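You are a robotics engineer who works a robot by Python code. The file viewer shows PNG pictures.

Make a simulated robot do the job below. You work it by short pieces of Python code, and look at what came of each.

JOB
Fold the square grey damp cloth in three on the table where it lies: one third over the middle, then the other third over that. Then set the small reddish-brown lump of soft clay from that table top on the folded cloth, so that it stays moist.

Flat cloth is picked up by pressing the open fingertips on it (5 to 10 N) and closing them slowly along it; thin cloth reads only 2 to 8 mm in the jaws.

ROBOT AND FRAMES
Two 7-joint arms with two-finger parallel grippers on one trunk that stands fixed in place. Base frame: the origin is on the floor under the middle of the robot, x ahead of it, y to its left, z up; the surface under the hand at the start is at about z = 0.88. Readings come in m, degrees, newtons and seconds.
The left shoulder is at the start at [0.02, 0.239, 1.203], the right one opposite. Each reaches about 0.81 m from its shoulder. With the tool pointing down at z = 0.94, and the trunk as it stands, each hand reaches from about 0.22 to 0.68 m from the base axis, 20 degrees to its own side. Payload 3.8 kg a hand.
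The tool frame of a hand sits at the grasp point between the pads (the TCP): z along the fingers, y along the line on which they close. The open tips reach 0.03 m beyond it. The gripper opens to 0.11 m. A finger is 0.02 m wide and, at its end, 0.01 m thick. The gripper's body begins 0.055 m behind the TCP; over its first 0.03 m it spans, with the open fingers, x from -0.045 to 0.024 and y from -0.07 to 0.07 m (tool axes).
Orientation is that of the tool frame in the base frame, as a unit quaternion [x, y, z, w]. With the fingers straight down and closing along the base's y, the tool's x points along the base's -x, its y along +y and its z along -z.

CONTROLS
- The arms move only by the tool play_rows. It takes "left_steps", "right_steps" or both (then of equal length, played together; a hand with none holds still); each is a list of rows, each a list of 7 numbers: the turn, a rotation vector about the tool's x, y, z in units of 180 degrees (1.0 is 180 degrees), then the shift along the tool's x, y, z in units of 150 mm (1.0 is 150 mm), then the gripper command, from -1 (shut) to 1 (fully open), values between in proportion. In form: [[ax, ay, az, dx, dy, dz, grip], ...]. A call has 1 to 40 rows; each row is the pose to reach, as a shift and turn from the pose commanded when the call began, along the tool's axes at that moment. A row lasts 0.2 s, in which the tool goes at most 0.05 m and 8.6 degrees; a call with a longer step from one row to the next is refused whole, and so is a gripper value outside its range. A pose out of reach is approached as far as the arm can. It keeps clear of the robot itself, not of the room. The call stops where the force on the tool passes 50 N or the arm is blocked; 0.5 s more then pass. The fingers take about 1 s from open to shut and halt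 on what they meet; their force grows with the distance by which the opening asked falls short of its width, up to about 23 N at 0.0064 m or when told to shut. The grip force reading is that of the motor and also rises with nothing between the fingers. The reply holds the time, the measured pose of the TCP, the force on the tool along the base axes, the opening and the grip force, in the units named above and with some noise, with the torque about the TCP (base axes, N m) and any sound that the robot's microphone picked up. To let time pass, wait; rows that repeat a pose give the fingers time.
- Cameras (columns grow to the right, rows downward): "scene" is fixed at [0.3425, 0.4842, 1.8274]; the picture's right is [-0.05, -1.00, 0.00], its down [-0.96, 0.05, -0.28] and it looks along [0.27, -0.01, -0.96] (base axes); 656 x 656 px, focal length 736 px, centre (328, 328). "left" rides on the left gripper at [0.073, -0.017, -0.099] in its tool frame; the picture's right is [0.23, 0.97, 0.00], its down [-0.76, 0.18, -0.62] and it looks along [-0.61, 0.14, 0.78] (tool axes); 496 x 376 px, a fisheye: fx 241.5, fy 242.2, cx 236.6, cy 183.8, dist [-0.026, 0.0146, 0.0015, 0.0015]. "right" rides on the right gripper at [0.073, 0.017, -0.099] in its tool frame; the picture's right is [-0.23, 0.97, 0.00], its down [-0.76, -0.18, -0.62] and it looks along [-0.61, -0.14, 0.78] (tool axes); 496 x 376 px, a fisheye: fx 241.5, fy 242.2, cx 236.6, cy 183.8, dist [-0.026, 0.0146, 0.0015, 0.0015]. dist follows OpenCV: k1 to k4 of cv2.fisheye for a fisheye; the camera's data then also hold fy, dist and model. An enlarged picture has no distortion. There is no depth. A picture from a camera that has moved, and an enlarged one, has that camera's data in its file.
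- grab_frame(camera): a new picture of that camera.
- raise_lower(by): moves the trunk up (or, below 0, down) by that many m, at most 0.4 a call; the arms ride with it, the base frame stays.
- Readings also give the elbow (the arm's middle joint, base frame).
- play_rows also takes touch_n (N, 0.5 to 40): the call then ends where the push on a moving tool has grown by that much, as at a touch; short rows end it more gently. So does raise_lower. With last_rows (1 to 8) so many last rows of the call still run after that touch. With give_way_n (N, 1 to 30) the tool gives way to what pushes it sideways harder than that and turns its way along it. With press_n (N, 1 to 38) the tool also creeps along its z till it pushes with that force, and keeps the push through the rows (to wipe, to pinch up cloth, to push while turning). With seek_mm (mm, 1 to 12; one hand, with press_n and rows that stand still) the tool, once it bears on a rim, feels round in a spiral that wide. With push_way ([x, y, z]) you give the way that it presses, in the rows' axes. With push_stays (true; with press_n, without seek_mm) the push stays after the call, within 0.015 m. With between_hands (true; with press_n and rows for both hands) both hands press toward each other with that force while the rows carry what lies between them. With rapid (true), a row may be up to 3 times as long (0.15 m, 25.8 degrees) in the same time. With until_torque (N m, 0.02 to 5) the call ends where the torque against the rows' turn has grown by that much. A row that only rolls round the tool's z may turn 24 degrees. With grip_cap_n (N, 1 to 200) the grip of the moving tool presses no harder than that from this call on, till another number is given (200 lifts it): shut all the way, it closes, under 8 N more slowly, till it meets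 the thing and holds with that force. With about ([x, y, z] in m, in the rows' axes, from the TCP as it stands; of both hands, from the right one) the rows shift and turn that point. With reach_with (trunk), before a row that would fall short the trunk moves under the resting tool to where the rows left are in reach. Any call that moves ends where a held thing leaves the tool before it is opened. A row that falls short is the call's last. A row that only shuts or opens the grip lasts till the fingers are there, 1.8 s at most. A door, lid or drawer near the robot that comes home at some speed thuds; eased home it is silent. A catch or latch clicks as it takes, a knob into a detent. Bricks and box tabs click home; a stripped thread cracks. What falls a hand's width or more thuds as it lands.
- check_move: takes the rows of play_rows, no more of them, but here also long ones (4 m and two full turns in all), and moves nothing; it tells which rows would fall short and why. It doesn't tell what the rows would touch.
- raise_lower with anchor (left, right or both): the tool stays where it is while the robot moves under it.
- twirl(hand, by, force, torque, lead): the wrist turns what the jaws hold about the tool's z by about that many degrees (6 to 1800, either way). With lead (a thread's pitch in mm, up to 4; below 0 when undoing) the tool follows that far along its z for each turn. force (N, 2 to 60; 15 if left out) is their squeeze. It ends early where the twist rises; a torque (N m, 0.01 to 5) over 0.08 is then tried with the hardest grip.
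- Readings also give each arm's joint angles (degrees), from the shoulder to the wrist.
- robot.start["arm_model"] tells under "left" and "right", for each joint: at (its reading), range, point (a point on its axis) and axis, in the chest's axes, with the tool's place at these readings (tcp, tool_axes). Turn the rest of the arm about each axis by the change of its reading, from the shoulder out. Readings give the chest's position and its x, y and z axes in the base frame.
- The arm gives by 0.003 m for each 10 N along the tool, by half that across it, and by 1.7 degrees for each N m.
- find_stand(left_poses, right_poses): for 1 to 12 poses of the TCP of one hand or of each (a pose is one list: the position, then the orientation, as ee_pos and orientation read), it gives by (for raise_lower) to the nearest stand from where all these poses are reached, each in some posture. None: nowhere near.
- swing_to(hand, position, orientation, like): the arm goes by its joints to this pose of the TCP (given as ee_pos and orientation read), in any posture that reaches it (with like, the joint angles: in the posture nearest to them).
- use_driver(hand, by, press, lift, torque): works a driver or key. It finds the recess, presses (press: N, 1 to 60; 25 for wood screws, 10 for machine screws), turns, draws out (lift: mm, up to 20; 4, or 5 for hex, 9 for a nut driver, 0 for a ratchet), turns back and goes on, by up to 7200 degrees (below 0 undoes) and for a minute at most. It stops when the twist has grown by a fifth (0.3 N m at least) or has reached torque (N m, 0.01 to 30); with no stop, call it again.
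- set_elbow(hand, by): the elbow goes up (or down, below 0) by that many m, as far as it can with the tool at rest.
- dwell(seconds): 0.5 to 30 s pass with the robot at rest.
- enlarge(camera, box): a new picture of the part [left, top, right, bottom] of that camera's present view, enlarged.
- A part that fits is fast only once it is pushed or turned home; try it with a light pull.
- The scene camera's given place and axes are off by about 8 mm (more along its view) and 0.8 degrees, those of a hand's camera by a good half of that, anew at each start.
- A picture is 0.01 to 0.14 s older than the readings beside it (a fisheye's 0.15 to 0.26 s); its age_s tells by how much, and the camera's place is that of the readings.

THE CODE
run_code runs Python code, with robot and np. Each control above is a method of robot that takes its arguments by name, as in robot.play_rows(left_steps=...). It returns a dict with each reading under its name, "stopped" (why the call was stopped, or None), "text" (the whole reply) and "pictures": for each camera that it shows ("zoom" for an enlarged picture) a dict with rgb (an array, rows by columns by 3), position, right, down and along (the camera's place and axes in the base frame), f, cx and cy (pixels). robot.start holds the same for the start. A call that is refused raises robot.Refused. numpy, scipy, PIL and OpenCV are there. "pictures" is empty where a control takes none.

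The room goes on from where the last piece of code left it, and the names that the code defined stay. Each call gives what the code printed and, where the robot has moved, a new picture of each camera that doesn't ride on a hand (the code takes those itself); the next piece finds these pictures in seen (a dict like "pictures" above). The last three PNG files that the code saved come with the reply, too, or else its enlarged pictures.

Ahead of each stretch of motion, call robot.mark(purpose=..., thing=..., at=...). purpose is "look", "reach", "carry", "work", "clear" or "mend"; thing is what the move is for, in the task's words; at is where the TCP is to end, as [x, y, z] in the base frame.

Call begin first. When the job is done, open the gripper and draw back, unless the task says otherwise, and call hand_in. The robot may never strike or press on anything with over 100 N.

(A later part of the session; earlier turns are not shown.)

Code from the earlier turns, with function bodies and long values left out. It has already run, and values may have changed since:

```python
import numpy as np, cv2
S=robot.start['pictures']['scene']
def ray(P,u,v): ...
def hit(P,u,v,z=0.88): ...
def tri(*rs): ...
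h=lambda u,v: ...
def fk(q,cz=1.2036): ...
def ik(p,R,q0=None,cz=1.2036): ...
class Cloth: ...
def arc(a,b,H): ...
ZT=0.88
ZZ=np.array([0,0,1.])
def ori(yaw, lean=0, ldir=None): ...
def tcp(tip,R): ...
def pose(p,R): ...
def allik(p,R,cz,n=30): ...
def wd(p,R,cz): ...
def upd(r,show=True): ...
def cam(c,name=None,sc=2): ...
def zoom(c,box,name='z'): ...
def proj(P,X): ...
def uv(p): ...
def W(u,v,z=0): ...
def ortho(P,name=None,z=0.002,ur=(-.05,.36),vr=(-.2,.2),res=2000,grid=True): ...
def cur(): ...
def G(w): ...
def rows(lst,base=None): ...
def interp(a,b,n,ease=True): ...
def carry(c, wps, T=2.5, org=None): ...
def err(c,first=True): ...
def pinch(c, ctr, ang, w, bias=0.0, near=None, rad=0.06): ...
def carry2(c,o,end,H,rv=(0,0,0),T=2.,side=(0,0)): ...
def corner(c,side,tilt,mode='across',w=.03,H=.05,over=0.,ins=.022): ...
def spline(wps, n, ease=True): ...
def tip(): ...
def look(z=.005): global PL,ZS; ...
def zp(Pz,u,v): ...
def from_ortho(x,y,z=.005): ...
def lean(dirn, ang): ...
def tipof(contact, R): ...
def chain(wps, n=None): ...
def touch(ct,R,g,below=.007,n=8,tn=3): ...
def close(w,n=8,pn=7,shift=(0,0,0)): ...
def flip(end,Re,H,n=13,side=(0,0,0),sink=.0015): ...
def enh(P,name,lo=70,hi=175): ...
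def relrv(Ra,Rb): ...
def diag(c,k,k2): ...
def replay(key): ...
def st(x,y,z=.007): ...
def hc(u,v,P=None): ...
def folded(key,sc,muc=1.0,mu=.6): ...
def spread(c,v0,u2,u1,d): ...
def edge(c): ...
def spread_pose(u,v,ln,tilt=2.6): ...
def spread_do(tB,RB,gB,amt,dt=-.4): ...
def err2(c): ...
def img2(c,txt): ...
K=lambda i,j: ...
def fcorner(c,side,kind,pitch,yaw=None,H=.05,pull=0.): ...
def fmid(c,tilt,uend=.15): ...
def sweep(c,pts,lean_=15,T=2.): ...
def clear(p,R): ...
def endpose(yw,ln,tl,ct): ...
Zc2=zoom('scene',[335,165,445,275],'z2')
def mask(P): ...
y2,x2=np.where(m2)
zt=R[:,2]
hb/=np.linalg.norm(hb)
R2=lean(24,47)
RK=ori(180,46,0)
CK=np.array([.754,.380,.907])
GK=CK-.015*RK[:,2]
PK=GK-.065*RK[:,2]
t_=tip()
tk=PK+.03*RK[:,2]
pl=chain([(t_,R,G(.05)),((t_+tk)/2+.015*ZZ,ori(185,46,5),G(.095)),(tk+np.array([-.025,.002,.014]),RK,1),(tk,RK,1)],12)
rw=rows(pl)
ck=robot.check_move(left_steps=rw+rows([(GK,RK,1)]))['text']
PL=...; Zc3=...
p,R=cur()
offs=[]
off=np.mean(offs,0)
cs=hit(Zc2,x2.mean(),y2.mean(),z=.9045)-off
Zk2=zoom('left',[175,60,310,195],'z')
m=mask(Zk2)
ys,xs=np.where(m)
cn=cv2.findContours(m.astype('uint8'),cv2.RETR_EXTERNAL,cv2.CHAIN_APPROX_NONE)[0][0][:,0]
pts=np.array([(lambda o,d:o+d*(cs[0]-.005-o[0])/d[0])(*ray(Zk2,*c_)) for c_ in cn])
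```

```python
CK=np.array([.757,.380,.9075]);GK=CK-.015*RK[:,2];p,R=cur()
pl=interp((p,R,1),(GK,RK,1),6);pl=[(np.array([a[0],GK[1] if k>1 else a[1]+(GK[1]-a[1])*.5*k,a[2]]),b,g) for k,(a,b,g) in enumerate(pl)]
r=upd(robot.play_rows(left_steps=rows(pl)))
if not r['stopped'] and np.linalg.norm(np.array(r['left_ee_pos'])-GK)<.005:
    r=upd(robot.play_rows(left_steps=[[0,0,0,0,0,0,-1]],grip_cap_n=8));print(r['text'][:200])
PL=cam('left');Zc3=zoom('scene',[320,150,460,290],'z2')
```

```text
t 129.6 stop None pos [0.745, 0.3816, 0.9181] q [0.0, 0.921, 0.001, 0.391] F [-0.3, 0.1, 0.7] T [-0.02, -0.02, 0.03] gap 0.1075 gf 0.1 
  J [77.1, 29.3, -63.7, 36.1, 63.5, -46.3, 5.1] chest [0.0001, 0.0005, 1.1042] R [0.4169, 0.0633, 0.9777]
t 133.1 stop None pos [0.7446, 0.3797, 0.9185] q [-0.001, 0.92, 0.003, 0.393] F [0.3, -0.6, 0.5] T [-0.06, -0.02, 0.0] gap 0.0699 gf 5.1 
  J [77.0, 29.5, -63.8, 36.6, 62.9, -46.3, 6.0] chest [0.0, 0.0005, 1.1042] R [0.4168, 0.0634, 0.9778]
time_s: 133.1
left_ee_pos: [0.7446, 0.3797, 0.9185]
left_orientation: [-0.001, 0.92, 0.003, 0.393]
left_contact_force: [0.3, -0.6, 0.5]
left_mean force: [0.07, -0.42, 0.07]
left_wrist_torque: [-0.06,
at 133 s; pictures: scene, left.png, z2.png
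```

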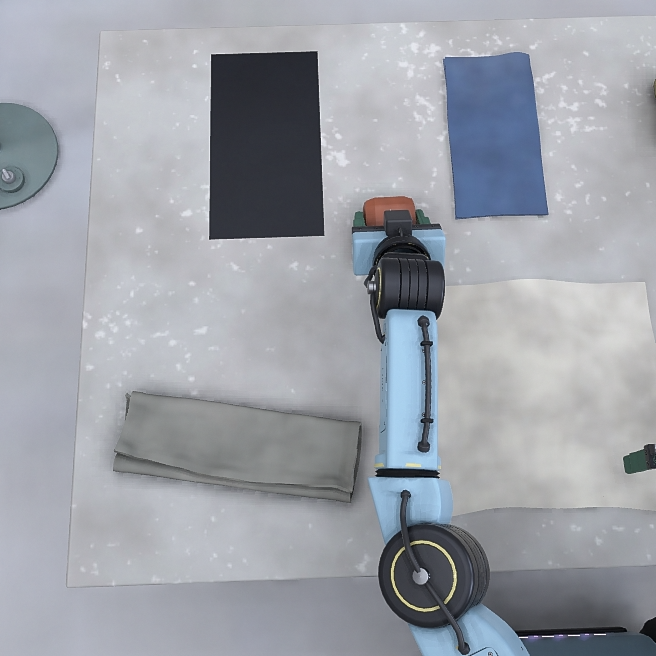

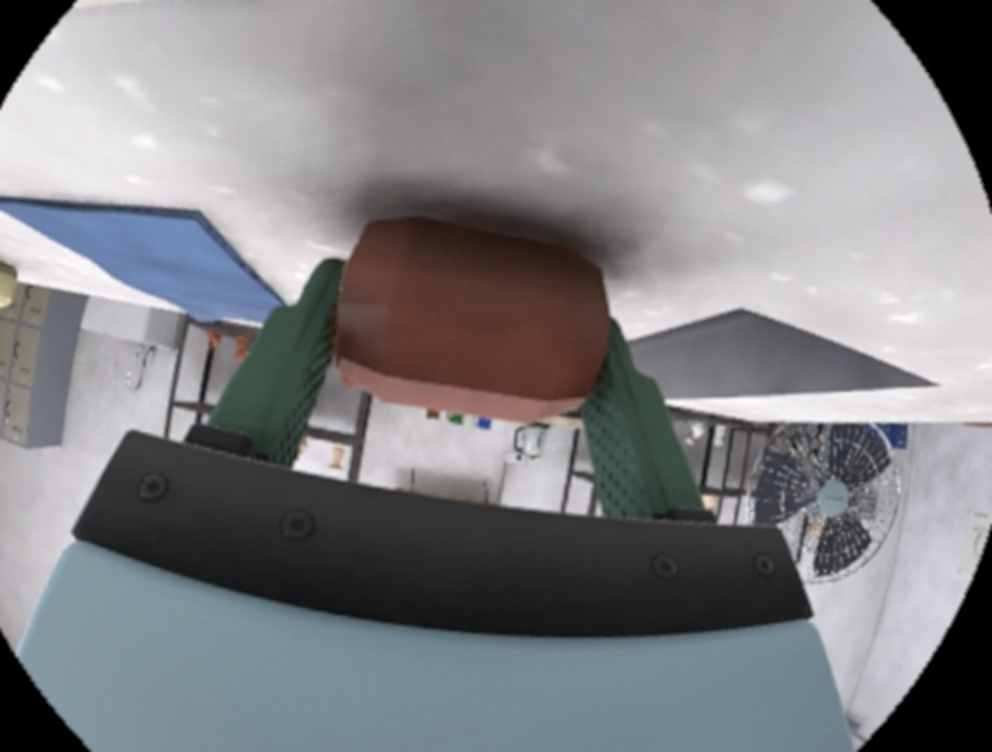

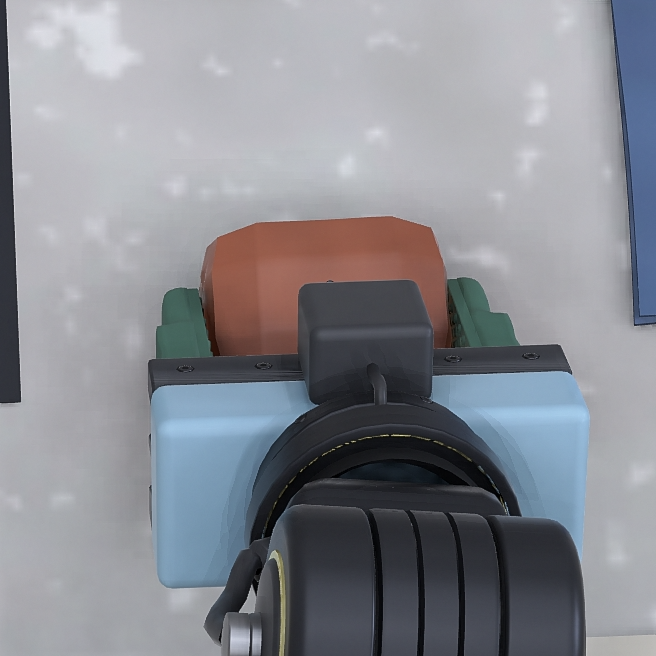

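```python
gK=G(.0668);p,R=cur()
RP=lean(0,46);CP=W(.122,-.015,0);GP=CP+ZZ*(.9075-ZT+.008)-.015*RP[:,2]
robot.mark(purpose='carry',thing='small reddish-brown lump of soft clay',at=list(map(float,GP)))
pl=[(p+np.array([-.2*z,0,z]),R,gK) for z in (.0005,.004,.012,.022,.03)]
r=upd(robot.play_rows(left_steps=rows(pl),grip_cap_n=5.5));PL=cam('left')
```

```text
t 134.6 stop None pos [0.7395, 0.3827, 0.9478] q [-0.002, 0.921, 0.003, 0.391] F [-0.5, 0.2, -3.2] T [0.0, 0.04, 0.0] gap 0.0682 gf 3.3 
  J [79.6, 32.6, -67.0, 42.2, 64.1, -49.4, 9.6] chest [0.0003, 0.0007, 1.1042] R [0.4171, 0.0636, 0.9777]
at 135 s; pictures: scene, left.png
```

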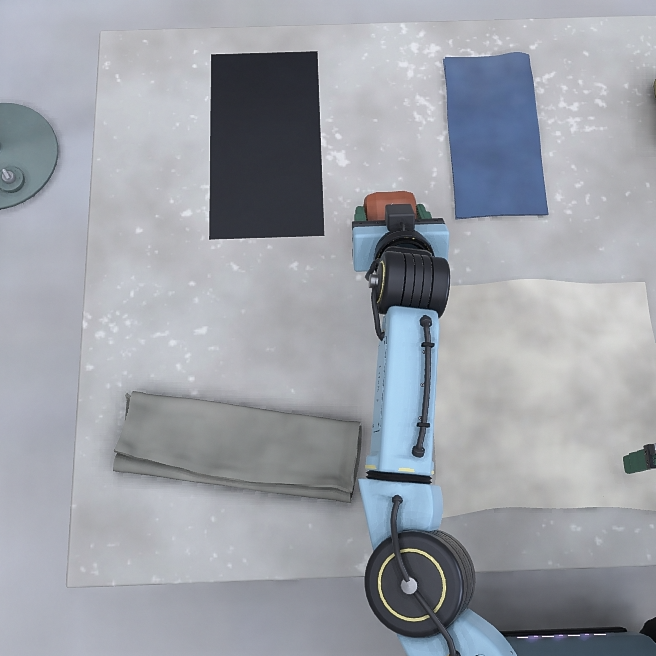

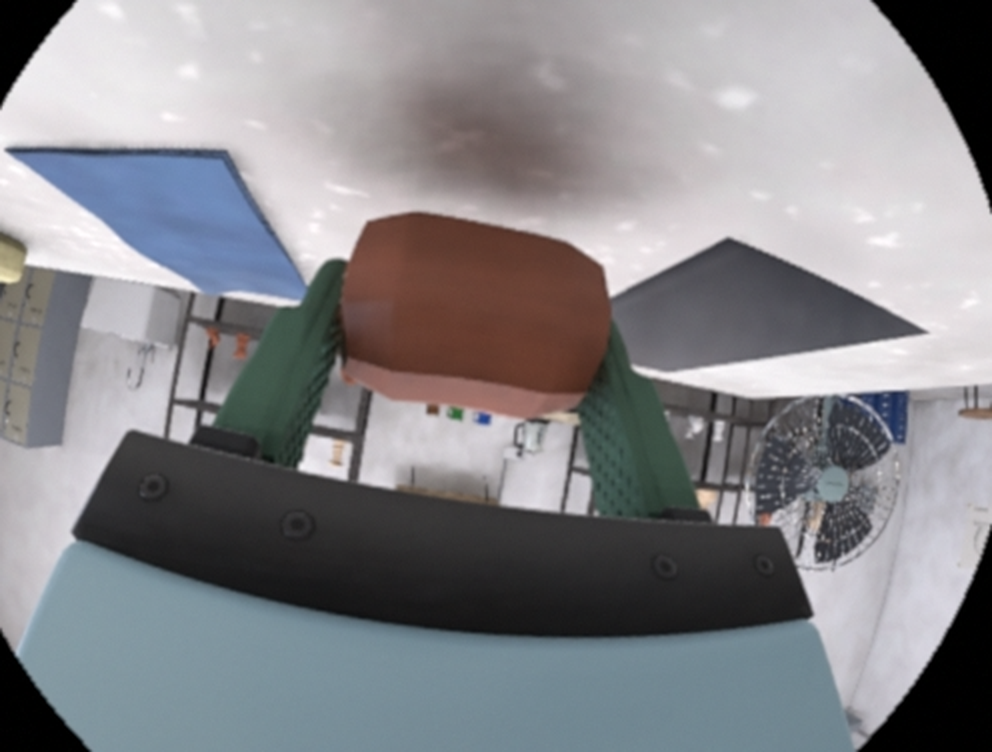

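```python
p,R=cur();t_=tip();GP[2]=.9275;tp_=GP+.03*RP[:,2]
pl=chain([(t_,R,gK),(t_+.12*(tp_-t_)*[1,1,0]+.012*ZZ,R,gK),(tp_+.15*(t_-tp_)*[1,1,0]+.038*ZZ,RP,gK),(tp_+.02*ZZ,RP,gK)],16)
pl=[(a,b,gK) for a,b,_ in pl];rw=rows(pl);ck=robot.check_move(left_steps=rw)['text'];print(ck)
if 'every row' in ck:
    r=upd(robot.play_rows(left_steps=rw))
    if not r['stopped']:
        p,R=cur()
        r=upd(robot.play_rows(left_steps=rows(interp((p,R,gK),(GP-.001*ZZ,RP,gK),7,False)),touch_n=3.5))
    look(.012)
```

```text
every row is in reach
t 138.3 stop None pos [0.4515, 0.5924, 0.9479] q [0.091, 0.916, -0.041, 0.388] F [-0.3, -0.3, -4.5] T [0.0, 0.06, 0.0] gap 0.0677 gf 2.4 
  J [54.3, 94.8, -61.8, 88.7, 112.7, -39.8, -27.3] chest [-0.0005, 0.0005, 1.1044] R [0.4172, 0.0635, 0.9776]
t 140.2 stop stopped in row 7 (left hand): the force on the tool changed by as much as was asked; the commanded pose now lies on the row's line, as far along as the tool got pos [0.454, 0.5919, 0.9336] q [0.096, 0.916, -0.041, 0.388] F [-0.7, -0.6, 0.0] T [-0.01, 0.02, -0.01] gap 0.0678 gf 2.5 
  J [53.4, 94.0, -62.8, 87.9, 113.5, -37.9, -29.1] chest [-0.0009, 0.0003, 1.1044] R [0.4168, 0.0634, 0.9777]
at 140 s; pictures: scene, left.png, o1.png
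```

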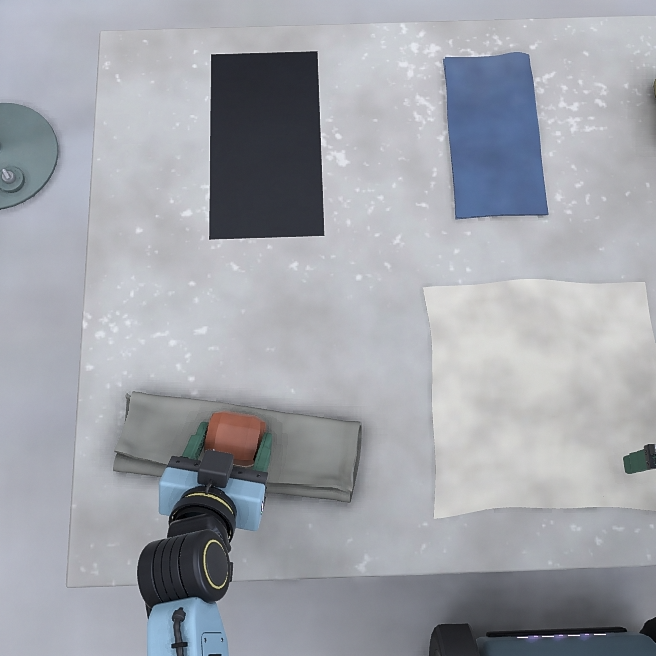

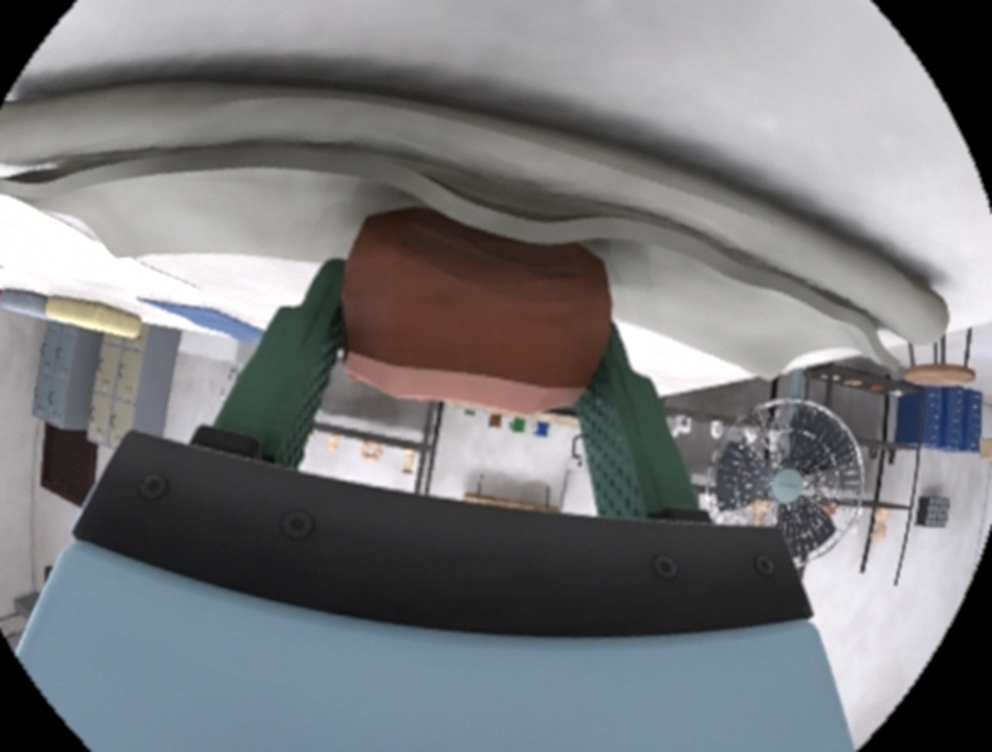

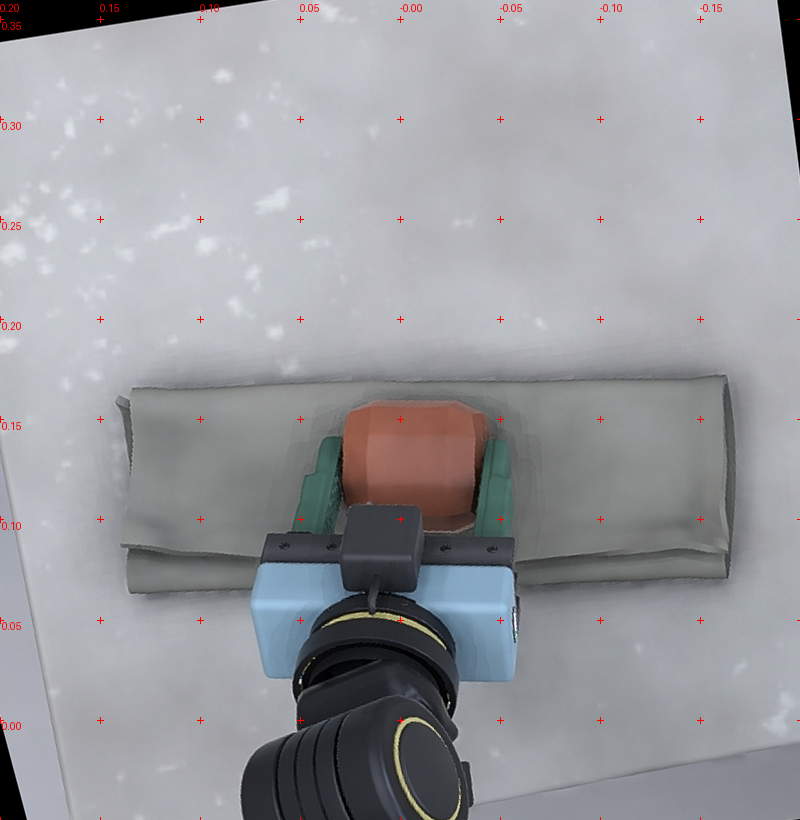

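```python
p,R=cur();zt=R[:,2];e=p-.15*zt+.01*ZZ
pl=[(p,R,G(.082)),(p,R,G(.096)),(p-.003*zt,R,G(.106))]+interp((p-.003*zt,R,G(.106)),(e,R,1),8)
rw=rows(pl);ck=robot.check_move(left_steps=rw)['text'];print(ck)
if 'every row' in ck:
    robot.mark(purpose='clear',thing='small reddish-brown lump of soft clay',at=list(map(float,e)))
    r=upd(robot.play_rows(left_steps=rw,grip_cap_n=200));look(.012)
```

```text
every row is in reach
t 143.3 stop None pos [0.3489, 0.614, 1.0486] q [0.094, 0.915, -0.039, 0.39] F [1.0, 0.2, -0.2] T [-0.02, 0.01, 0.01] gap 0.1091 gf 0.2 
  J [60.0, 114.2, -60.1, 97.3, 125.8, -49.9, -34.2] chest [-0.0009, 0.0004, 1.1044] R [0.4168, 0.0635, 0.9777]
at 143 s; pictures: scene, left.png, o1.png
```

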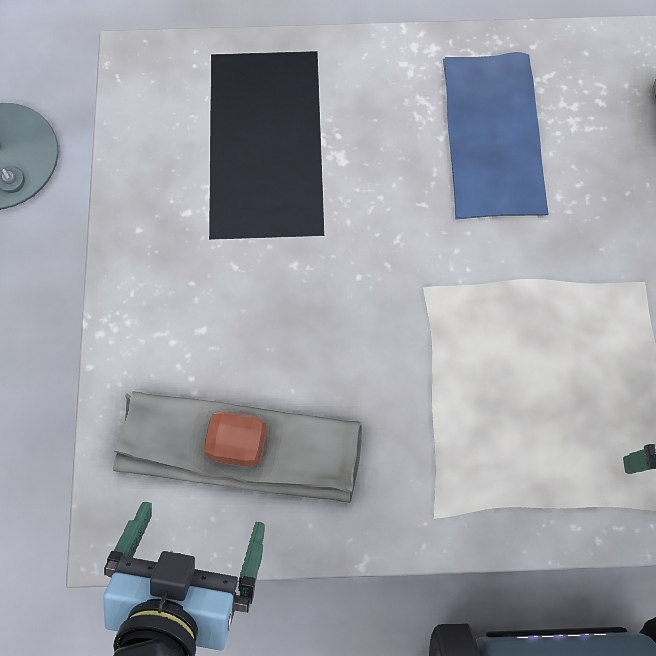

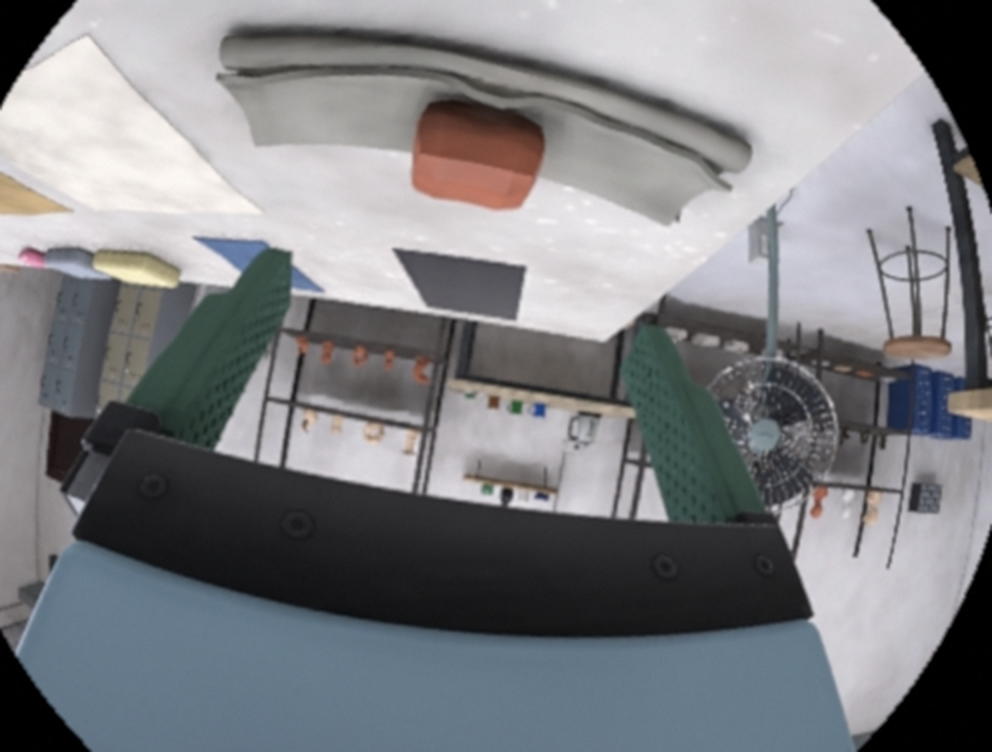

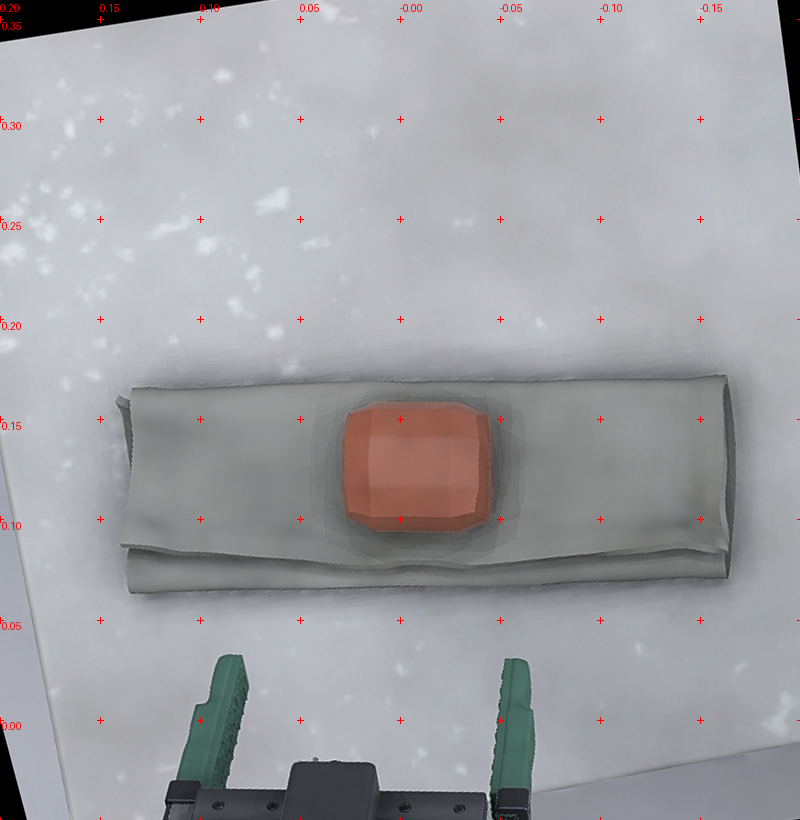

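```python
A=robot.grab_frame(camera='scene')['pictures']['scene']['rgb'].astype(int)
r=robot.dwell(seconds=2)
B=robot.grab_frame(camera='scene')['pictures']['scene']['rgb'].astype(int)
print('changed px on the cloth in 2 s:',int((np.abs(A-B).max(2)[380:510,100:370]>25).sum()))
D=np.abs(B-S['rgb'].astype(int)).max(2)>30
for n,(x0,y0,x1,y1) in dict(black=(200,45,335,245),blue=(435,45,555,225),white=(420,275,656,385)).items(): print(n,int(D[y0:y1,x0:x1].sum()))
Zf=zoom('scene',[95,305,385,595],'z')
```

```text
changed px on the cloth in 2 s: 3
black 0
blue 0
white 0
at 145 s; pictures: scene, z.png
```

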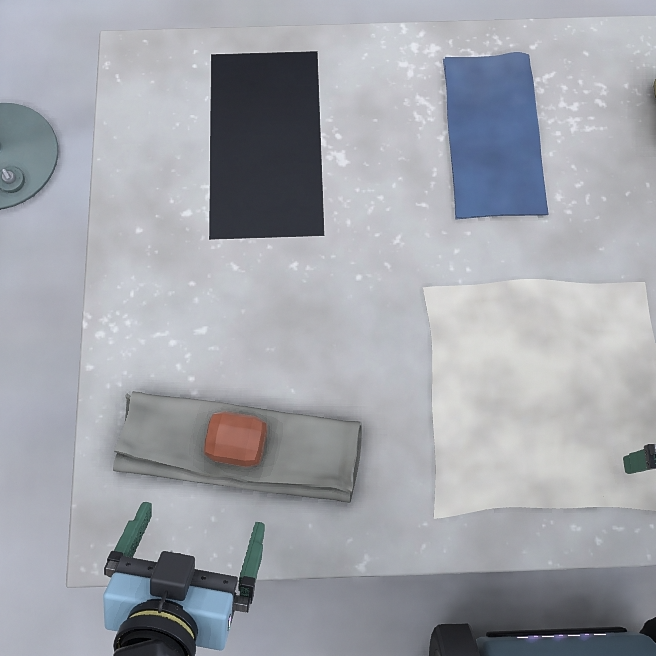

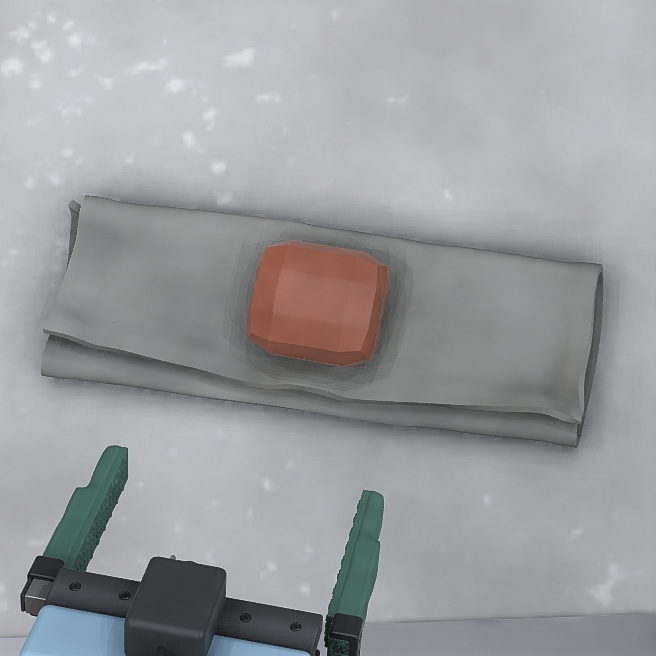

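Request:
hand_in()

```text
Handed in.
```

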